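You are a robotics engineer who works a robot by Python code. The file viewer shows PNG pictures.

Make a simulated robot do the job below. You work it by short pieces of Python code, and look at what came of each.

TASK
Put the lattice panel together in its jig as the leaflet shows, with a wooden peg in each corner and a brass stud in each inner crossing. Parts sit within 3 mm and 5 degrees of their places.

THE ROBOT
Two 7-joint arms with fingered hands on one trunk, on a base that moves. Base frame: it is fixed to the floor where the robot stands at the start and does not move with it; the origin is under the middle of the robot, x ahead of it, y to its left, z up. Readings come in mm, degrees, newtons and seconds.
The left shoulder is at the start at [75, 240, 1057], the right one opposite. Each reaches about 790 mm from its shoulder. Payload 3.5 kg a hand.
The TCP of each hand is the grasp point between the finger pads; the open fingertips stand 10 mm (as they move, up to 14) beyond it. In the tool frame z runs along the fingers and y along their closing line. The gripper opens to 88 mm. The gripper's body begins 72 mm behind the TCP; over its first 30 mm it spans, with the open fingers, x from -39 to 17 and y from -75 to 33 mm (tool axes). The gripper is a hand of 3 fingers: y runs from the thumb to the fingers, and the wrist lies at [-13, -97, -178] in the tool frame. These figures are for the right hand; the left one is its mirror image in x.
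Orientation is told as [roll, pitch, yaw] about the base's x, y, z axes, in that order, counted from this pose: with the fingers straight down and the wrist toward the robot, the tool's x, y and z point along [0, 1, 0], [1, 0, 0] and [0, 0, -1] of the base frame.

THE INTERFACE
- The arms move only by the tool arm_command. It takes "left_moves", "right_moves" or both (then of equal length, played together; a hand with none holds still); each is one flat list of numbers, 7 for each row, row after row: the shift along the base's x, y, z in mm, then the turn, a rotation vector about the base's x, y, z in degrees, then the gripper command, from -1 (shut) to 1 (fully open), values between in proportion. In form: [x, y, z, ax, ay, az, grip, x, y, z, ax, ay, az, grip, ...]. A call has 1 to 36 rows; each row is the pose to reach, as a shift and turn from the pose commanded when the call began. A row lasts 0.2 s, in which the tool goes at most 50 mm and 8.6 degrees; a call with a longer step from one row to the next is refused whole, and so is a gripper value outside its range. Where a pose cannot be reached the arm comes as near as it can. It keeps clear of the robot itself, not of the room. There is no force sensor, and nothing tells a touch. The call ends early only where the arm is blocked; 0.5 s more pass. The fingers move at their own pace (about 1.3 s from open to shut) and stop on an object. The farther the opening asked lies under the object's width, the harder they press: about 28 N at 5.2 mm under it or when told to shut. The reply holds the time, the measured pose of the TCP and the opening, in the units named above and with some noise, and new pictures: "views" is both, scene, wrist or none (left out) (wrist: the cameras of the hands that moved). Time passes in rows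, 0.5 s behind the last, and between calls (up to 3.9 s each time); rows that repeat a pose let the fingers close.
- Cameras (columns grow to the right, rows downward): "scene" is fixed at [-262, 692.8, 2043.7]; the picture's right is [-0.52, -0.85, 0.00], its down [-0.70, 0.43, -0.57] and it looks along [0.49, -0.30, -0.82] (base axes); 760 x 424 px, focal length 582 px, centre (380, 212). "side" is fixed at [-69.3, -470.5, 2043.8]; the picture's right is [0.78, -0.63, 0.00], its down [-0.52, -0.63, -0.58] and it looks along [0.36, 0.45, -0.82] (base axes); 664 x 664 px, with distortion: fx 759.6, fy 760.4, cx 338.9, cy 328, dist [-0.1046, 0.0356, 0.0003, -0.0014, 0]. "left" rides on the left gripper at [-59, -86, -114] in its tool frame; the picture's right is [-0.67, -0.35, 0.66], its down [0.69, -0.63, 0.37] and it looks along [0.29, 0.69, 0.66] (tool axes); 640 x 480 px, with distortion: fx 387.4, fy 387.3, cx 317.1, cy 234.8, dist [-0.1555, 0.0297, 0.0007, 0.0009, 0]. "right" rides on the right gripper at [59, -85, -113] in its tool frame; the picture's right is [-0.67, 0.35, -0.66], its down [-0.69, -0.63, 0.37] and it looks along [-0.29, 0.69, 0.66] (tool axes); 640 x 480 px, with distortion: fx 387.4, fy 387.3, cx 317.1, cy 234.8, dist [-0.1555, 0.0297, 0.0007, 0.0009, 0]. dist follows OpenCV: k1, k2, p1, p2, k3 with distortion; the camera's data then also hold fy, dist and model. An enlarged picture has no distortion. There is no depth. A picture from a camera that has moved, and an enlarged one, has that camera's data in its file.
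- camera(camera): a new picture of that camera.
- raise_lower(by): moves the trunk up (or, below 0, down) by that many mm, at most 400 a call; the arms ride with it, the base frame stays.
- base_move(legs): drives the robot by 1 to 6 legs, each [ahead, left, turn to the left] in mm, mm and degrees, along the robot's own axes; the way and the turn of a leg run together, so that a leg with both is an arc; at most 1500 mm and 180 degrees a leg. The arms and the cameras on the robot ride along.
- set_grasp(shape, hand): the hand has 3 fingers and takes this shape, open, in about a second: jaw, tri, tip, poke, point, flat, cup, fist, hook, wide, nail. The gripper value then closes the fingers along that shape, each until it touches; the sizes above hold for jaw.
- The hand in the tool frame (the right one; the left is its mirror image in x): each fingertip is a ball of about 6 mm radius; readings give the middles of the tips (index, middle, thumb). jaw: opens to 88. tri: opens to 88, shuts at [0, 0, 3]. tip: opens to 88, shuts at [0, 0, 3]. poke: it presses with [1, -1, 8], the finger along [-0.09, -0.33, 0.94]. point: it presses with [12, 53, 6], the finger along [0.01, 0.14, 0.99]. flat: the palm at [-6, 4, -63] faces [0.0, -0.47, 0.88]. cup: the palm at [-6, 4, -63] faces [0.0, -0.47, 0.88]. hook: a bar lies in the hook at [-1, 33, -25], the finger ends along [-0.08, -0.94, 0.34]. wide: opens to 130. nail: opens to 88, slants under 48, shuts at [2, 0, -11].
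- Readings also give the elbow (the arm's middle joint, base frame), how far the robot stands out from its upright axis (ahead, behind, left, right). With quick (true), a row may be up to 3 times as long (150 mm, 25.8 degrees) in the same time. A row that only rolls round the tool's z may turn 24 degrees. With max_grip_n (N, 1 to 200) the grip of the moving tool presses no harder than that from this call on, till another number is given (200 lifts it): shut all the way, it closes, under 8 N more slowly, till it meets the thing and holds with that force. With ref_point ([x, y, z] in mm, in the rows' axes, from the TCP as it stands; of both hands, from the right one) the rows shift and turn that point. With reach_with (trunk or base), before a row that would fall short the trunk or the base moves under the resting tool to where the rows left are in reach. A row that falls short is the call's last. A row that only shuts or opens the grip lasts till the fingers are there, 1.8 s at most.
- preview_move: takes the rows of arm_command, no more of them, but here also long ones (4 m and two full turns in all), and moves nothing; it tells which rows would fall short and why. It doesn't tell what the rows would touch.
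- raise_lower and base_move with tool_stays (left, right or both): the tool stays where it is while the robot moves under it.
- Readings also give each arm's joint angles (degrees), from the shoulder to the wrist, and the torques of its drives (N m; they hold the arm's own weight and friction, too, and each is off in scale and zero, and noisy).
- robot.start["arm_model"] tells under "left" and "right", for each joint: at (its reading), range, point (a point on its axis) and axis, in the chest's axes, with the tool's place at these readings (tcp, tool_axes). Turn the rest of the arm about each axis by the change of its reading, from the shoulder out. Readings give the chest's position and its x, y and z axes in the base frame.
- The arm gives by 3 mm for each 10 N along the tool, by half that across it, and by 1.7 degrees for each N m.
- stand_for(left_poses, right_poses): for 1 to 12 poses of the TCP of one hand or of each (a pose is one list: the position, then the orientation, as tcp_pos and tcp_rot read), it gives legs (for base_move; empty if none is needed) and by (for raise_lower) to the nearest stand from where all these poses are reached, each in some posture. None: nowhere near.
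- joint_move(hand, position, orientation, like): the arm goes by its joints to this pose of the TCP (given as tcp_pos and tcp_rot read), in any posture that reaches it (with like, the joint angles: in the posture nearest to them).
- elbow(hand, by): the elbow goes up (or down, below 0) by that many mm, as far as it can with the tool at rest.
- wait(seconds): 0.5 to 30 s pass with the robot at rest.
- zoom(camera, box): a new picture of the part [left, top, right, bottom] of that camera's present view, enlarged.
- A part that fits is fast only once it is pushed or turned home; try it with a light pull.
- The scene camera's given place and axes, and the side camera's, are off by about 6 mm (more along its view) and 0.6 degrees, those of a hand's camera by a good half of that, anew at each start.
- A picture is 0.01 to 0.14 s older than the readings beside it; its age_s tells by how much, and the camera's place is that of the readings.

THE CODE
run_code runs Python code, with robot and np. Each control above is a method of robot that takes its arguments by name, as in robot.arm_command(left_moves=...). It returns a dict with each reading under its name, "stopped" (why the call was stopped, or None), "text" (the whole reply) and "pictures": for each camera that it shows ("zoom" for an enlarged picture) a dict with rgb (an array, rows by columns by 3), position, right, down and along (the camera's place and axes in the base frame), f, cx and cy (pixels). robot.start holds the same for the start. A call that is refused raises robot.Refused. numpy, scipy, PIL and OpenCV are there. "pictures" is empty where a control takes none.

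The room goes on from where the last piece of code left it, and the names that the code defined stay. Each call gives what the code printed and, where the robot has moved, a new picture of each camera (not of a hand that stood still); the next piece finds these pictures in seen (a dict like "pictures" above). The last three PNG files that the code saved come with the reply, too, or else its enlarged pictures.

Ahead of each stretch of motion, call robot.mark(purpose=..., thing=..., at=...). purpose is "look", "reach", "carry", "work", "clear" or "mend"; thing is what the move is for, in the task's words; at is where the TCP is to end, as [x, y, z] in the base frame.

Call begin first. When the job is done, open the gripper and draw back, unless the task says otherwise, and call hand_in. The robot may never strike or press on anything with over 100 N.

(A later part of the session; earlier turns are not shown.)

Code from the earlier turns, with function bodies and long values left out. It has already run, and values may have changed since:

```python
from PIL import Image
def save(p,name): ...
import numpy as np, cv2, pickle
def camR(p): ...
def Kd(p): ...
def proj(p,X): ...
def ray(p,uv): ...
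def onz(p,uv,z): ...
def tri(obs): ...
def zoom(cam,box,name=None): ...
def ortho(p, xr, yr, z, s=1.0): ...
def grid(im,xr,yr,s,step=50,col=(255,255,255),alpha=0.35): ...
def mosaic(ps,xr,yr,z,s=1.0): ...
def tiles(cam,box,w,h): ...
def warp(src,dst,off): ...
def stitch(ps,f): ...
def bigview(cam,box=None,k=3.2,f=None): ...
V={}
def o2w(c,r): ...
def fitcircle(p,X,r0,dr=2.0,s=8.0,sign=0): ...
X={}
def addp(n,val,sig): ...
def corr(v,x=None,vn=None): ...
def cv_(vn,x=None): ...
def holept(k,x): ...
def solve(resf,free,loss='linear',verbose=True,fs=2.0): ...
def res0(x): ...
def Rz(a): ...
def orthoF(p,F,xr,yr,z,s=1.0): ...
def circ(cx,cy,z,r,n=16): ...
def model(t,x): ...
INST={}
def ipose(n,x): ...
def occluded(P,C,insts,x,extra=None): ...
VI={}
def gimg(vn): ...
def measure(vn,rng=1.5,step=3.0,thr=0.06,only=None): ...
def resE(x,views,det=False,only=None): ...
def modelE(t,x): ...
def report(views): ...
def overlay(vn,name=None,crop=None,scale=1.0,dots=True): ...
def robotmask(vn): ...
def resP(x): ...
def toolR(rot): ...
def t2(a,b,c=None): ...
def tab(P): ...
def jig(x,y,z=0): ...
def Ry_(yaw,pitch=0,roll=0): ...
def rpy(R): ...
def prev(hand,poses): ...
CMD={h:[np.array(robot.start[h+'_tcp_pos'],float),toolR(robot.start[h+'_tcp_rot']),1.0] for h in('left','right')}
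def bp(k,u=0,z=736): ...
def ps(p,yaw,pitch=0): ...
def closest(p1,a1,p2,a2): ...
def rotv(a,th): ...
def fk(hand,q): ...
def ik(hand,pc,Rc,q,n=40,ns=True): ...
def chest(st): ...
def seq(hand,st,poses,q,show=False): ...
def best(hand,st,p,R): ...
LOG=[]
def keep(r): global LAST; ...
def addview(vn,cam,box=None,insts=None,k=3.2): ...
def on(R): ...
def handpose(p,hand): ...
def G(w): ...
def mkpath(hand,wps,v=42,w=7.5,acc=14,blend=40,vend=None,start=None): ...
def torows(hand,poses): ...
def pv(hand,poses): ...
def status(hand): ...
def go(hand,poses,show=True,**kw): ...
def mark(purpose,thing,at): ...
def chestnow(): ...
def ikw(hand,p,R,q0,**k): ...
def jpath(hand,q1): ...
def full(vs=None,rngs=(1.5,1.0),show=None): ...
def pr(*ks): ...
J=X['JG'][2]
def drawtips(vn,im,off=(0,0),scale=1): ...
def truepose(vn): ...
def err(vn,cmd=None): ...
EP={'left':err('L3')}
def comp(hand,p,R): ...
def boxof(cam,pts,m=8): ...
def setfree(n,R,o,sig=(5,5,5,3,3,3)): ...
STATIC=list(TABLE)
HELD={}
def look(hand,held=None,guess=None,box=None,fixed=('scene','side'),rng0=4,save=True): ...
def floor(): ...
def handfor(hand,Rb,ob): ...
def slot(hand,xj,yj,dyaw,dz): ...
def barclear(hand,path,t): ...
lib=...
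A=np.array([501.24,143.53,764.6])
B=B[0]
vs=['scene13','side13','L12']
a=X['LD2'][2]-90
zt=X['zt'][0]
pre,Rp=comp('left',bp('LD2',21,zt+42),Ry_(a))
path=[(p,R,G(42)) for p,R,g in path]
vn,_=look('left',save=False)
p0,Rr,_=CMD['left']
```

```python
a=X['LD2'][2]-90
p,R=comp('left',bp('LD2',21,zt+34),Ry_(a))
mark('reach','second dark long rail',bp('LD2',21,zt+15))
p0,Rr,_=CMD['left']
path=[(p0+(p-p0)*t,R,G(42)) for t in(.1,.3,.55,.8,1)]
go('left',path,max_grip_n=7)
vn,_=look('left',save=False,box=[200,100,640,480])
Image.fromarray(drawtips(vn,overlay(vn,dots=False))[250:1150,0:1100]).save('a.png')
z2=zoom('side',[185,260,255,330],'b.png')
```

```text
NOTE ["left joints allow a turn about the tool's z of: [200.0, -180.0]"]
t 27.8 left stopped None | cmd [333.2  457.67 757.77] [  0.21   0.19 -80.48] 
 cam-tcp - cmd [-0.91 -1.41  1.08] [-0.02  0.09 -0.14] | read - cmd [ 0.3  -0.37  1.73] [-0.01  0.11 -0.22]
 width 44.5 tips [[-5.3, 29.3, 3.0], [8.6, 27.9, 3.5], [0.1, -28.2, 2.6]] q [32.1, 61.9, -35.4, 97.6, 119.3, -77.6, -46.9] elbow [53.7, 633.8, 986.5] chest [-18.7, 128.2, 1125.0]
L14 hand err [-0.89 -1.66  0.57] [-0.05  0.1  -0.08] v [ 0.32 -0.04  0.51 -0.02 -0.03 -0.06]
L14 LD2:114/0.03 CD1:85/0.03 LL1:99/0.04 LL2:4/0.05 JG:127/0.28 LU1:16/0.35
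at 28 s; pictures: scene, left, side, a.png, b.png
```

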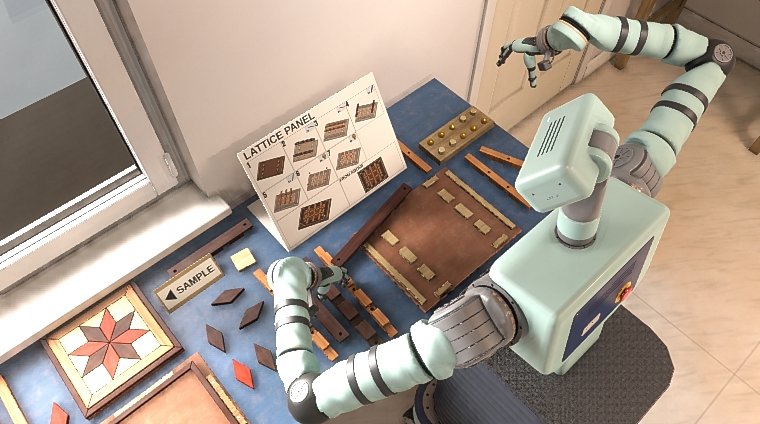

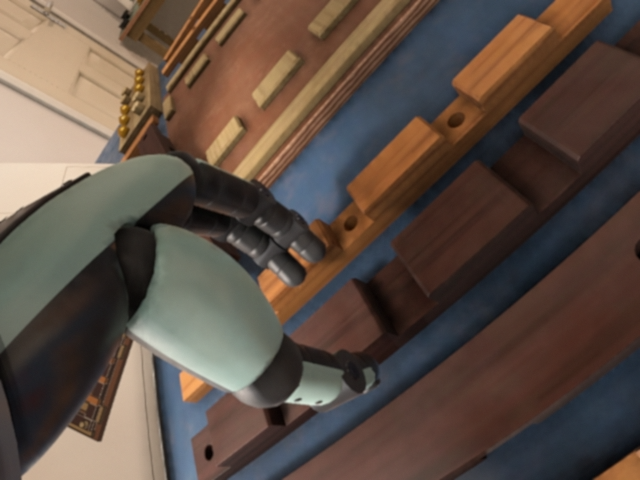

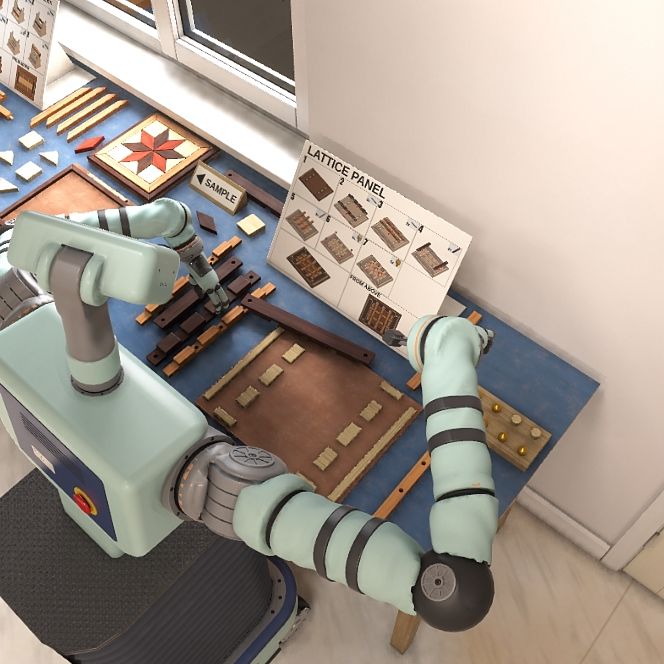

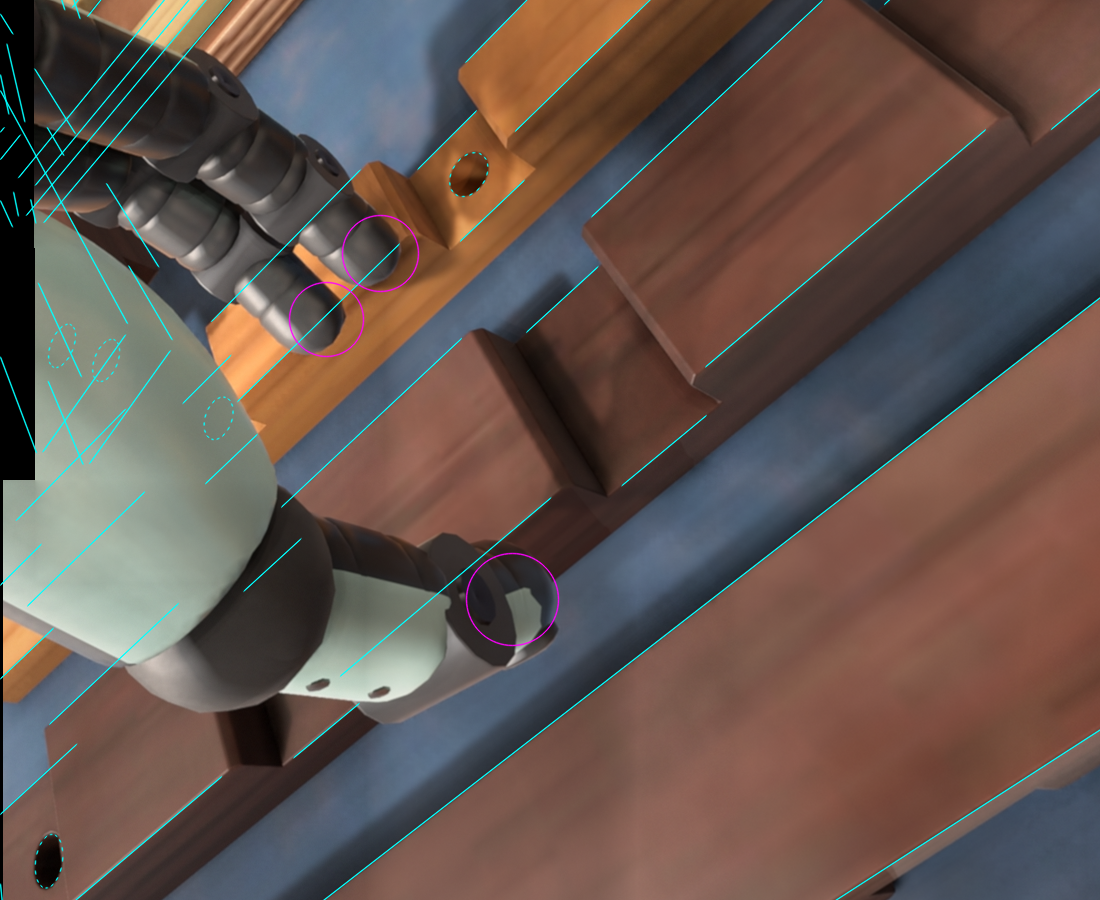

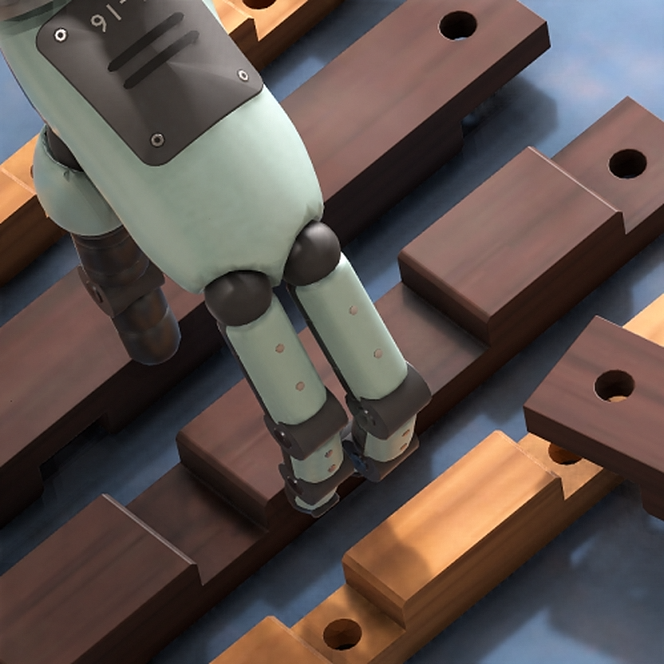

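```python
p,R=comp('left',bp('LD2',20,zt+13),Ry_(a))
p0,Rr,_=CMD['left']
path=[(p0+(p-p0)*t,R,G(37)) for t in(.05,.25,.6,.9,1)]+[(p,R,-1.0)]
go('left',path,max_grip_n=7)
STATIC.remove('LD2')
vn,n=look('left','LD2',ipose('LD2',X),rng0=3)
```

```text
NOTE ["left joints allow a turn about the tool's z of: [200.0, -180.0]"]
t 30.1 left stopped None | cmd [333.65 457.92 736.77] [  0.11   0.03 -80.23] 
 cam-tcp - cmd [ 0.41 -0.91  0.32] [ 0.14  0.07 -0.34] | read - cmd [-0.25  0.68  0.63] [ 0.17  0.03 -0.37]
 width 27.0 tips [[-4.6, 18.4, 3.5], [9.6, 18.6, 2.8], [0.1, -19.7, 2.6]] q [31.3, 59.5, -36.0, 94.6, 117.7, -76.8, -49.6] elbow [57.3, 628.3, 975.2] chest [-18.5, 128.3, 1125.0]
L15 hand err [-0.14 -1.59 -0.  ] [ 0.07  0.17 -0.39] v [ 0.28 -0.42  0.38  0.1   0.05 -0.06]
 joint: hand err [-0.13 -1.57  0.04] [ 0.08  0.16 -0.39]
LD2_15 [312.87 454.36 724.14  -0.     0.03   9.78] in jig [ 19.45 317.92 724.14] yaw-J -0.73 | in hand [-20.69  -1.38  12.7 ] [90.4  -0.   -0.14]
L15 CD1:84/0.13 LL1:134/0.17 CL1:99/0.20 CL2:86/0.20 CL3:24/0.30 JG:535/0.34 LU1:111/0.06 LD2_15:123/0.03
scene15 LD2_15:127/0.11
side15 LD2_15:186/0.08
at 30 s; pictures: scene, left, side, a.png, b.png, c.png
```

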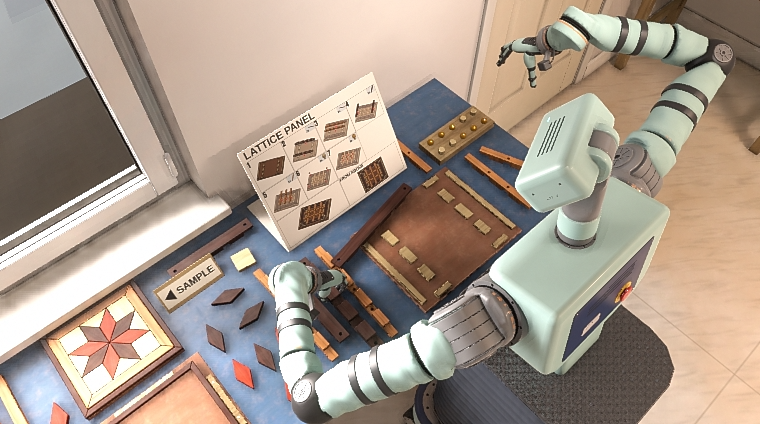

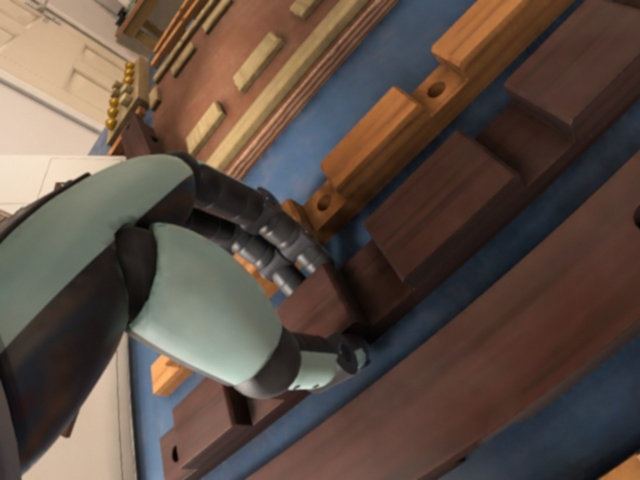

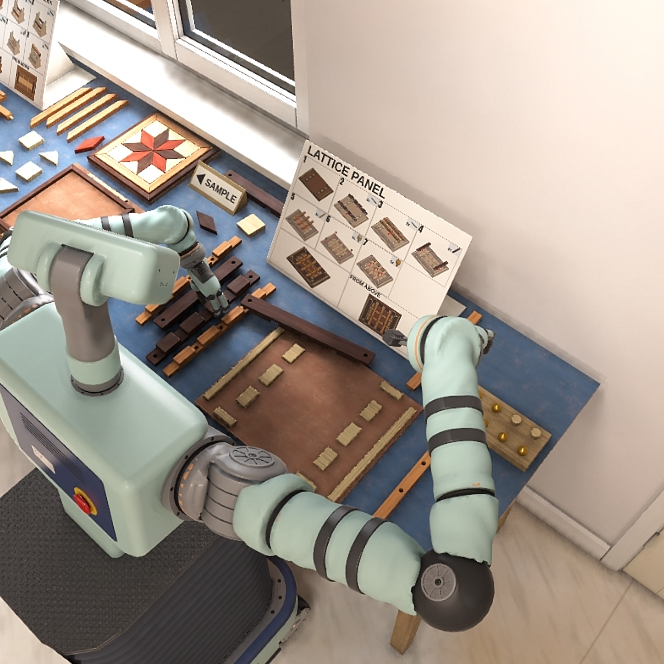

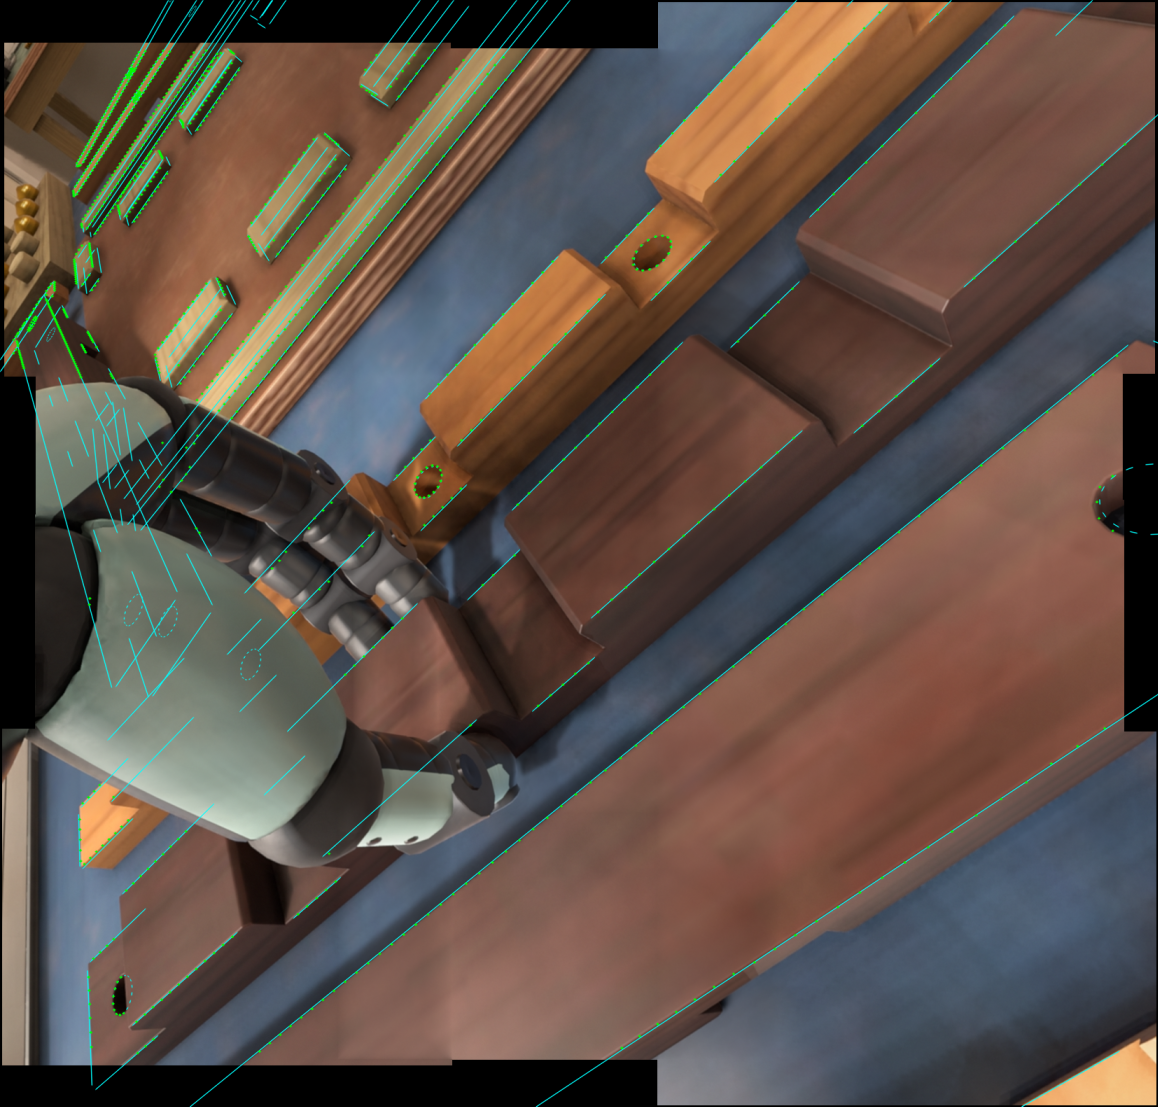

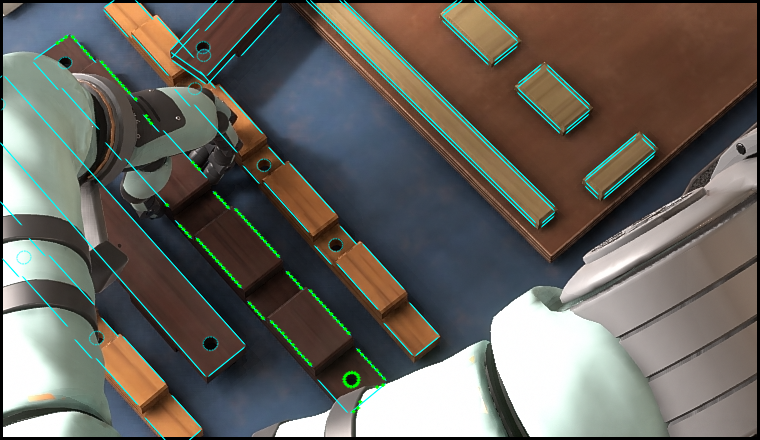

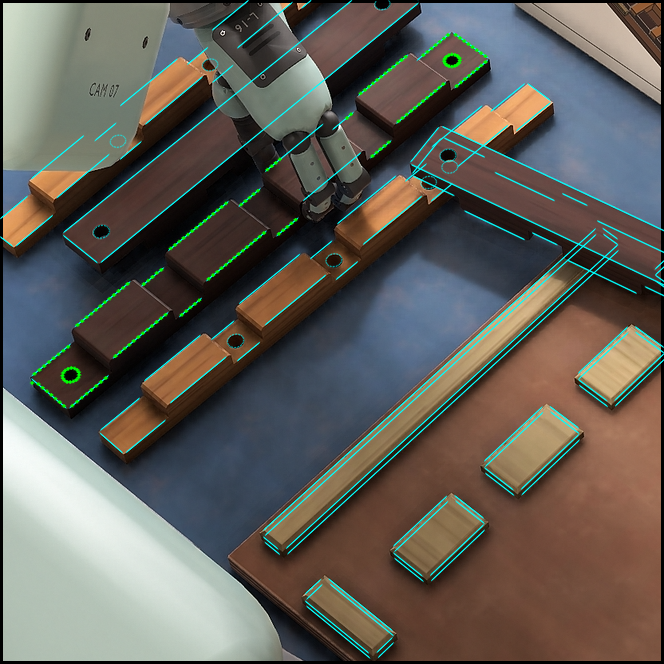

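```python
p0,Rr,_=CMD['left']
mark('carry','second dark long rail',slot('left',-105,0,90,0)[0])
go('left',[(p0+[0,0,d],Rr,-1.0) for d in(2,7,12)])
vn,n=look('left','LD2',rng0=5)
```

```text
NOTE ["left joints allow a turn about the tool's z of: [200.0, -180.0]"]
t 31.2 left stopped None | cmd [333.65 457.92 748.77] [  0.11   0.03 -80.23] 
 cam-tcp - cmd [ 1.08 -1.22 -0.33] [ 0.09  0.08 -0.35] | read - cmd [-0.35 -0.12 -1.07] [ 0.17  0.03 -0.47]
 width 26.2 tips [[-4.6, 18.4, 3.5], [9.6, 18.6, 2.8], [0.1, -19.7, 2.6]] q [31.8, 60.7, -35.7, 96.3, 118.4, -77.2, -48.0] elbow [55.3, 630.5, 982.6] chest [-18.5, 128.2, 1125.0]
L16 hand err [-0.24 -2.41 -0.73] [ 0.1   0.16 -0.4 ] v [ 0.7  -1.36  0.49  0.05  0.08 -0.03]
 joint: hand err [-0.25 -2.41 -0.68] [ 0.1   0.16 -0.4 ]
LD2_16 [313.61 453.48 733.95   0.41  -3.56  10.14] in jig [ 20.02 316.92 733.95] yaw-J -0.36 | in hand [-19.84  -1.18  14.16] [90.78 -3.59  0.25]
L16 CD1:81/0.11 LL1:137/0.19 LL2:4/0.04 CL1:108/0.23 CL2:94/0.19 CL3:32/0.19 JG:568/0.33 LU1:105/0.06 LD2_16:127/0.03
scene16 LD2_16:124/0.14
side16 LD2_16:185/0.09
at 31 s; pictures: scene, left, side, a.png, b.png, c.png
```

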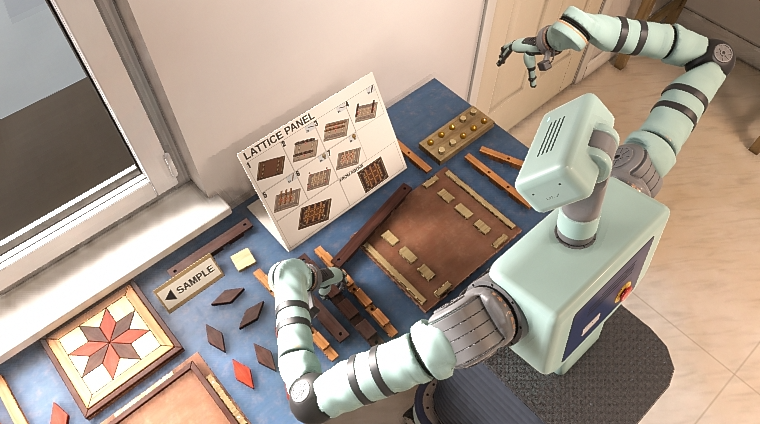

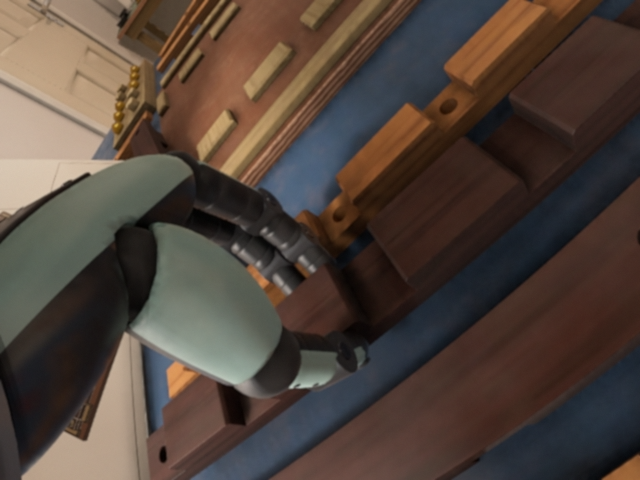

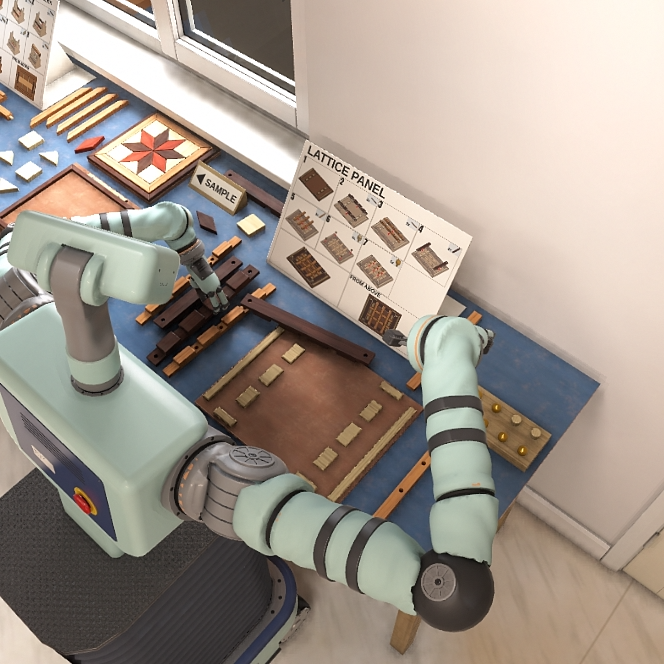

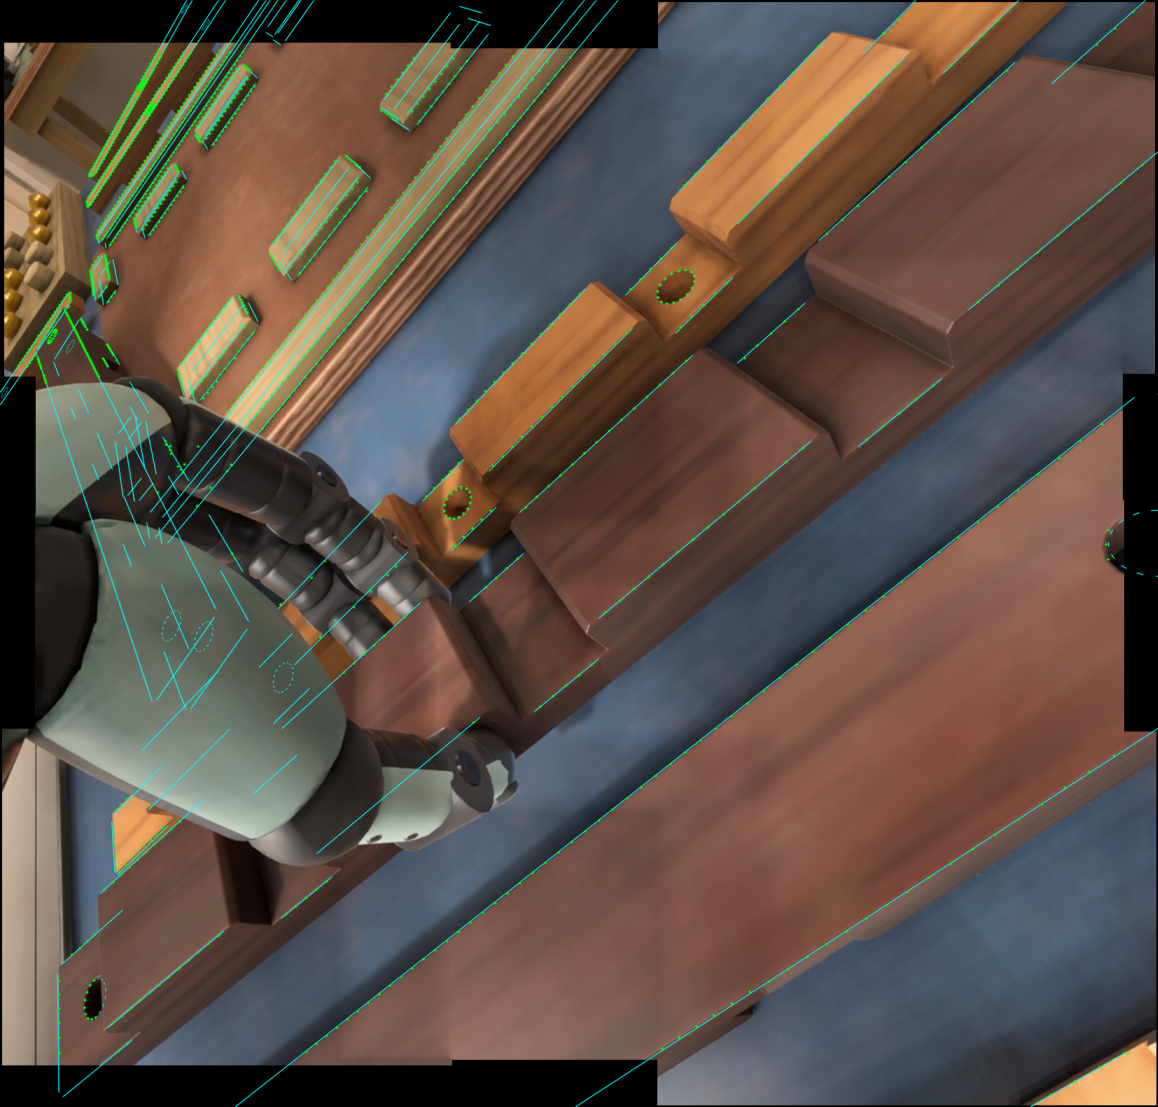

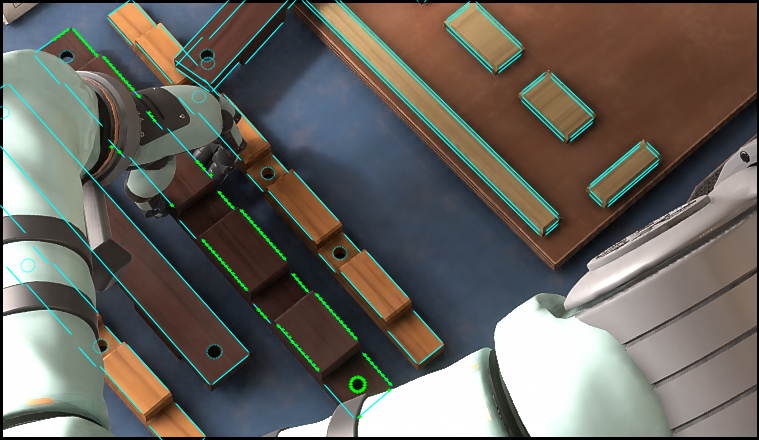

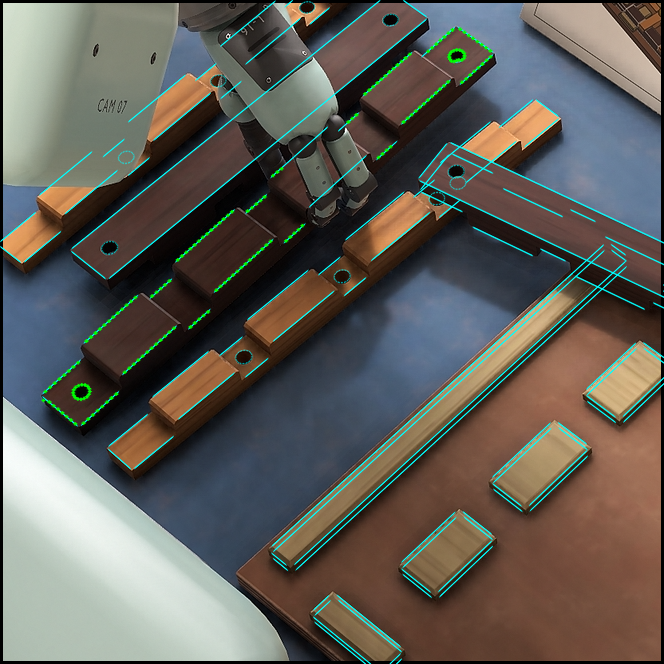

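```python
p0,Rr,_=CMD['left']
pd=p0-[0,0,12]
X['LD2'][:]=[X['LD2_15'][0],X['LD2_15'][1],X['LD2_15'][5]]
EP['left']=err('L15',V['L15']['cmd'])
pc,R=comp('left',bp('LD2',-1.3,zt+10.2),Ry_(X['LD2'][2]-90))
mark('mend','second dark long rail',pc)
print(pd,pc)
path=[(p0+[0,0,-d],Rr,-1.0) for d in(4,9,12)]+[(pd,Rr,G(37))]
path+=[(pd+(pc-pd)*np.array([t,t,t*t]),R,G(37)) for t in(.2,.6,.9,1)]
go('left',path)
vn,n=look('left','LD2',ipose('LD2',X),rng0=3,save=False)
Image.fromarray(drawtips(vn,overlay(vn,dots=False))[600:1400,300:1300]).save('a.png')
z2=zoom('side',[185,270,245,330],'b.png')
```

```text
[333.65 457.92 736.77] [311.72 455.71 734.5 ]
NOTE ["left joints allow a turn about the tool's z of: [190.0, -170.0]"]
t 33.9 left stopped None | cmd [311.72 455.71 734.5 ] [  0.14  -0.11 -79.83] 
 cam-tcp - cmd [ 1.27 -1.04 -0.04] [ 0.2   0.08 -0.26] | read - cmd [0.08 1.49 0.2 ] [ 0.28  0.2  -0.07]
 width 35.9 tips [[-5.1, 24.3, 3.5], [10.2, 24.1, 3.3], [-0.1, -25.0, 2.8]] q [27.4, 61.6, -35.1, 99.2, 116.0, -74.1, -49.1] elbow [37.7, 633.0, 978.0] chest [-18.8, 128.2, 1125.0]
L17 hand err [ 0.09 -1.58 -0.04] [ 0.29  0.1  -0.28] v [ 0.54 -1.18 -0.1  -0.04  0.08  0.03]
 joint: hand err [ 0.05 -1.57 -0.  ] [ 0.29  0.12 -0.27]
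LD2_17 [312.33 454.21 724.24   0.02  -0.02  10.43] in jig [ 18.9  317.87 724.24] yaw-J -0.07 | in hand [ 0.55  0.06 10.26] [90.54  0.06 -0.17]
L17 CD1:95/0.10 LL1:85/0.52 LL2:5/0.00 CL1:107/0.22 CL2:93/0.23 CL3:12/0.26 JG:556/0.36 LU1:65/0.08 LD2_17:136/0.03
scene17 LD2_17:158/0.11
side17 LD2_17:186/0.09
at 34 s; pictures: scene, left, side, a.png, b.png
```

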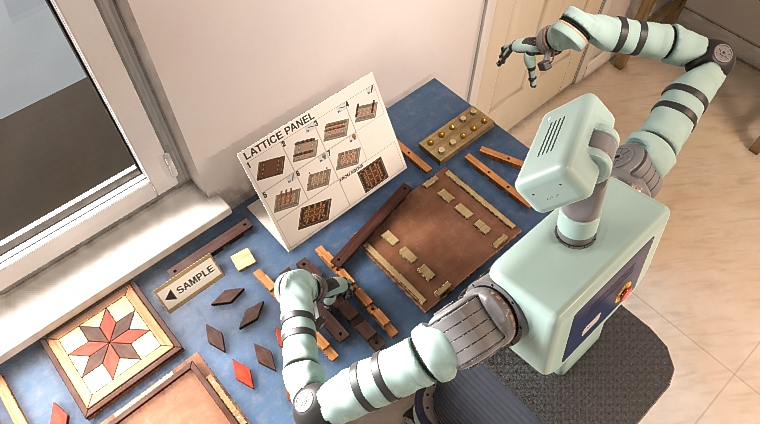

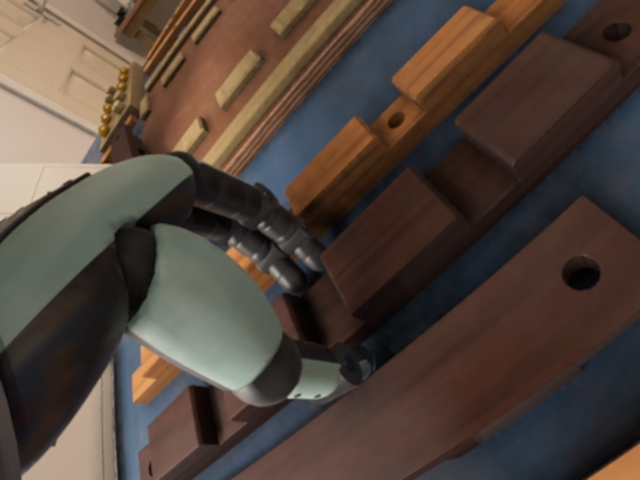

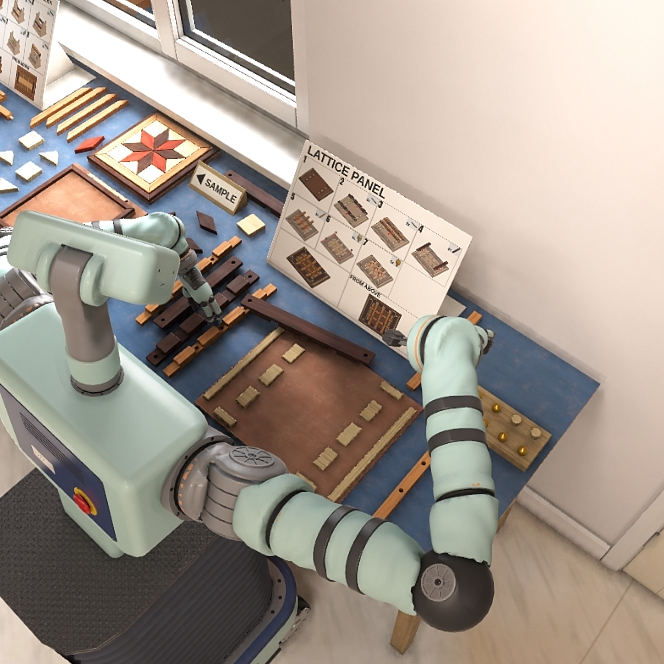

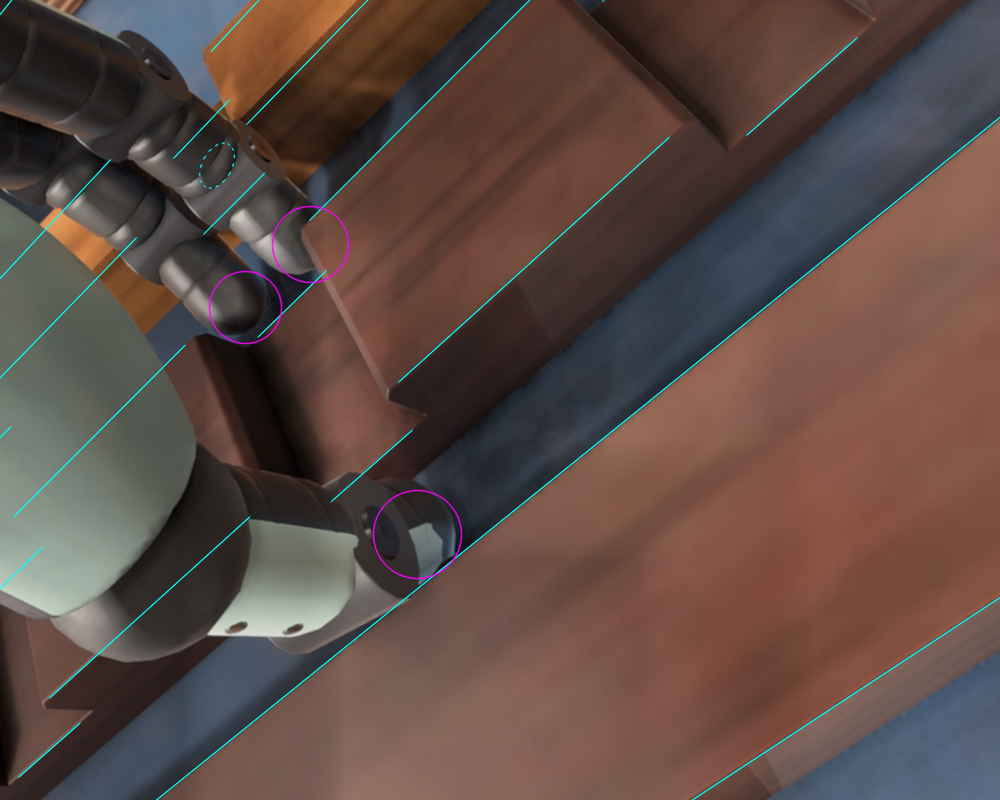

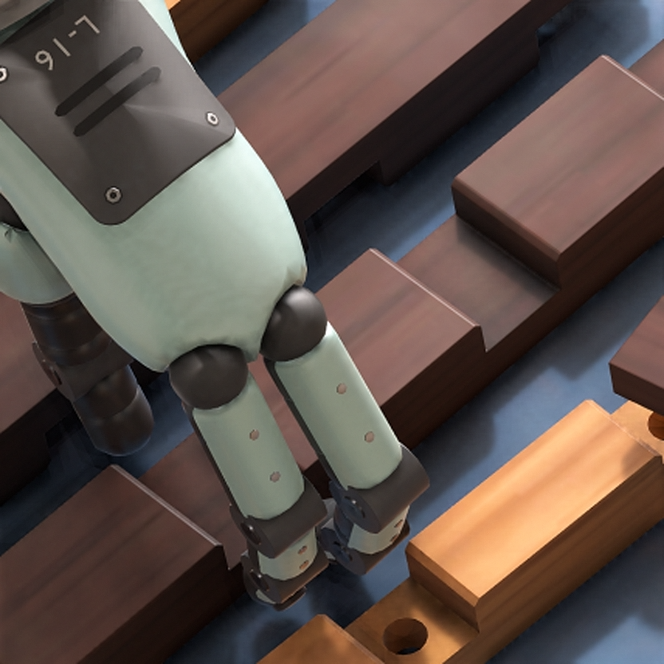

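```python
p0,Rr,_=CMD['left']
p=p0+[0,0,-1.2]+Rz(J)@[-0.7,0,0]
go('left',[(p,Rr,G(37)),(p,Rr,-1.0)],max_grip_n=9)
mark('carry','second dark long rail',slot('left',-105,0,90,0)[0])
go('left',[(p+[0,0,d],Rr,-1.0) for d in(2,7,12)])
STATIC.remove('LL1')
HELD['left']=(HELD['left'][0],HELD['left'][1]+[.7,0,-1.2])
vn,n=look('left','LD2',rng0=4,save=False)
Image.fromarray(drawtips(vn,overlay(vn,dots=False))[600:1400,300:1300]).save('a.png')
```

```text
NOTE ["left joints allow a turn about the tool's z of: [190.0, -170.0]"]
t 35.3 left stopped None | cmd [311.03 455.58 733.3 ] [  0.14  -0.11 -79.83] 
 cam-tcp - cmd [-0.68 -1.07 -0.19] [ 0.13  0.19 -0.27] | read - cmd [-0.53  0.02  0.6 ] [ 0.26  0.29 -0.17]
 width 27.3 tips [[-5.3, 18.2, 3.2], [8.9, 18.6, 2.4], [-0.1, -18.9, 2.0]] q [27.2, 61.6, -35.1, 99.3, 115.9, -74.0, -49.1] elbow [37.7, 633.0, 978.0] chest [-18.8, 128.2, 1125.0]
NOTE ["left joints allow a turn about the tool's z of: [200.0, -170.0]"]
t 36.4 left stopped None | cmd [311.03 455.58 745.3 ] [  0.14  -0.11 -79.83] 
 cam-tcp - cmd [-1.06 -0.4   1.31] [ 0.32  0.22 -0.21] | read - cmd [-1.03 -0.98  0.4 ] [ 0.26  0.29 -0.07]
 width 21.0 tips [[-5.1, 14.2, 3.5], [9.3, 17.1, 3.2], [-0.5, -13.7, 1.9]] q [27.6, 63.0, -34.7, 101.0, 116.8, -74.4, -47.6] elbow [38.4, 635.1, 987.4] chest [-18.7, 128.2, 1125.0]
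L18 hand err [-0.55 -1.68 -0.2 ] [ 0.25  0.26 -0.25] v [ 0.32  0.13  1.98  0.09  0.   -0.02]
 joint: hand err [-0.56 -1.66 -0.16] [ 0.26  0.26 -0.25]
LD2_18 [311.86 455.69 731.58  -0.69  -1.52   9.93] in jig [ 18.71 319.41 731.58] yaw-J -0.58 | in hand [ 1.69 -1.46 13.56] [90.01 -1.58 -0.88]
L18 CD1:97/0.09 LL2:5/0.06 CL1:116/0.20 CL2:102/0.20 CL3:23/0.18 JG:596/0.37 LU1:67/0.15 LD2_18:142/0.03
scene18 LD2_18:154/0.11
side18 LD2_18:185/0.08
at 36 s; pictures: scene, left, side, a.png
```

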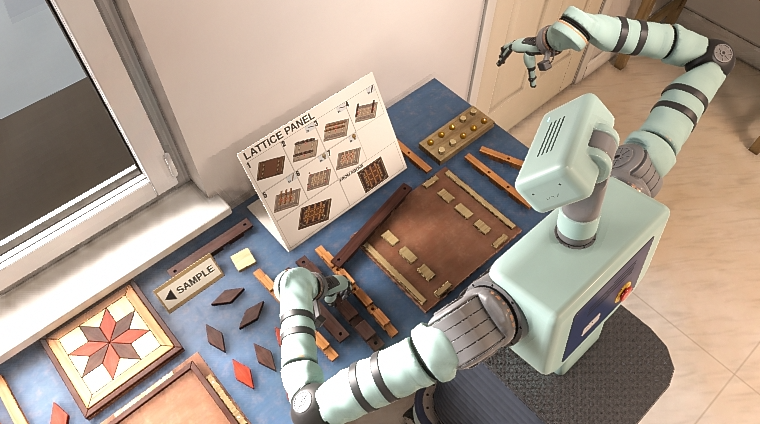

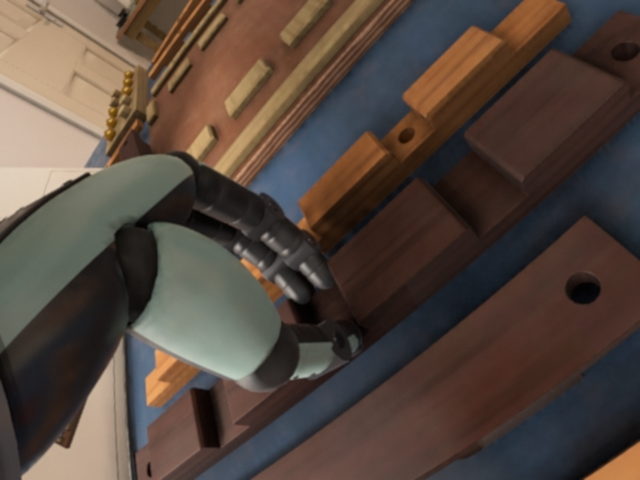

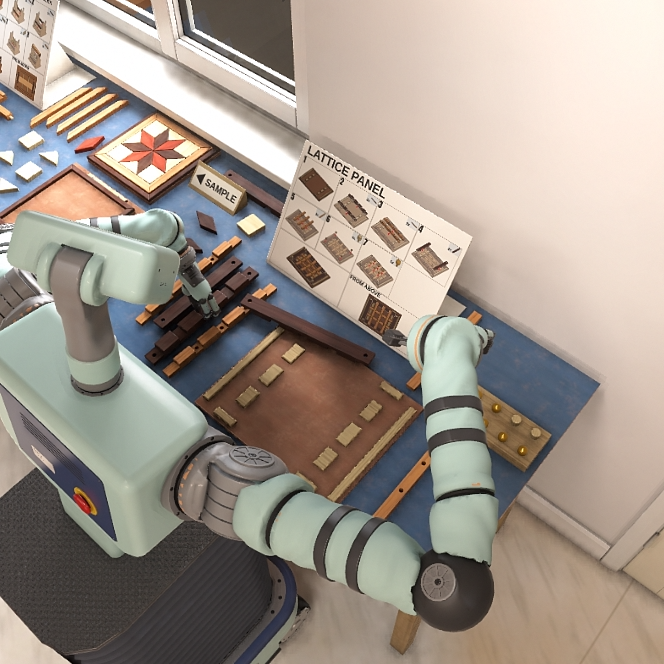

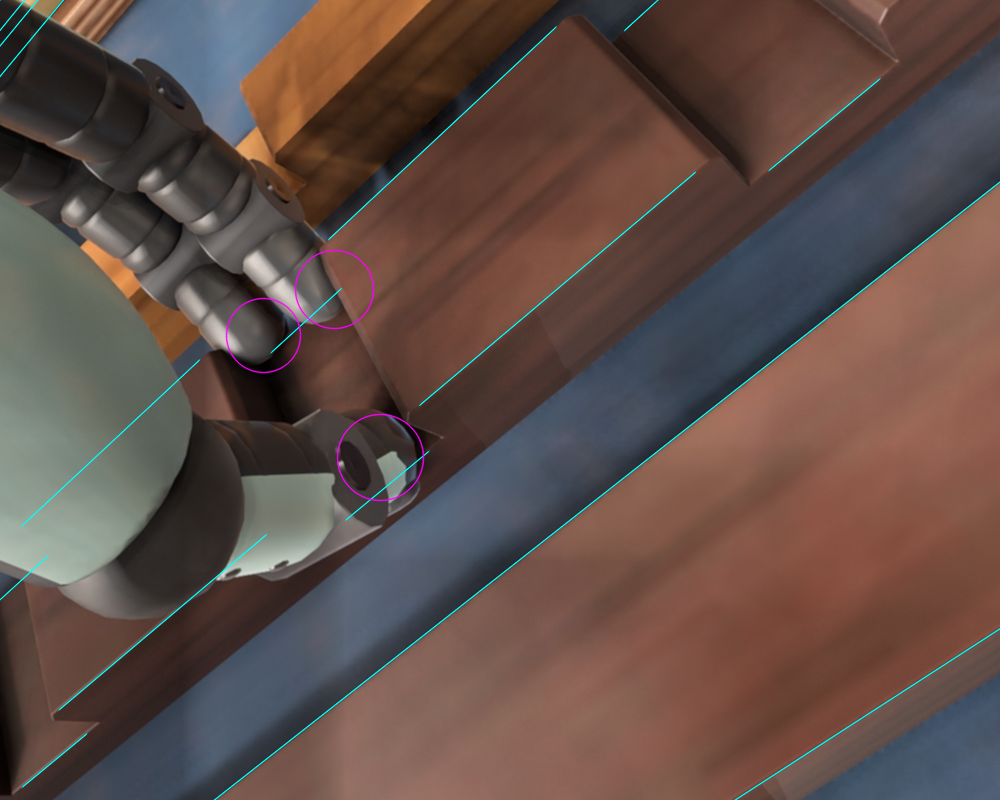

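```python
p0,Rr,_=CMD['left']
p1=p0+[0,0,-7]; p2=p0+[0,0,-12-3.8]+Rz(J)@[0,.5,0]
mark('mend','second dark long rail',p2)
path=[(p0+[0,0,-3],Rr,-1.0),(p1,Rr,-1.0),(p1,Rr,G(37))]+[(p1+(p2-p1)*t,Rr,G(37)) for t in(.35,.7,1)]
go('left',path)
X['LD2'][:]=[X['LD2_18'][0],X['LD2_18'][1],X['LD2_18'][5]]
vn,n=look('left','LD2',ipose('LD2',X),rng0=3,save=False)
Image.fromarray(drawtips(vn,overlay(vn,dots=False))[600:1400,300:1300]).save('a.png')
z2=zoom('side',[190,285,240,335],'b.png')
print(LAST['left_joint torques'],[l['left_joint torques'] for l in LOG[-4:-1]])
```

```text
NOTE ["left joints allow a turn about the tool's z of: [200.0, -170.0]"]
t 38.4 left stopped None | cmd [310.94 456.07 729.5 ] [  0.14  -0.11 -79.83] 
 cam-tcp - cmd [ 0.71 -1.39  3.07] [ 0.37  0.13 -0.29] | read - cmd [-0.24 -0.07  1.2 ] [ 0.36  0.31 -0.07]
 width 36.8 tips [[-5.6, 24.1, 2.4], [7.9, 25.5, 3.5], [-0.2, -25.5, 4.0]] q [27.2, 61.3, -35.2, 98.7, 115.7, -74.0, -49.5] elbow [35.8, 634.2, 977.0] chest [-19.1, 127.6, 1126.5]
L19 hand err [-0.13 -3.76  0.49] [ 0.22  0.18 -0.15] v [ 1.92 -1.19  2.85  0.03 -0.1  -0.2 ]
 joint: hand err [-0.2  -3.33  0.57] [ 0.21  0.2  -0.17]
LD2_19 [310.88 455.55 724.94   0.59   0.04  10.16] in jig [ 17.72 319.46 724.94] yaw-J -0.35 | in hand [ 0.63 -2.73  5.13] [90.16  0.03  0.45]
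L19 CD1:92/0.43 LL2:5/2.20 CL1:104/0.23 CL2:91/0.22 CL3:12/0.26 JG:556/0.37 LU1:63/0.23 LD2_19:119/0.07
scene19 LD2_19:162/0.41
side19 LD2_19:186/0.13
[5.97, 9.13, 3.97, 1.25, -0.12, -0.03, 0.09] [[6.69, 8.6, 4.83, 2.57, 0.42, 0.05, 0.05], [6.27, 9.37, 4.66, 2.56, 0.32, 0.01, 0.14], [6.02, 9.63, 5.5, 3.11, 0.6, 0.16, 0.14]]
at 38 s; pictures: scene, left, side, a.png, b.png
```

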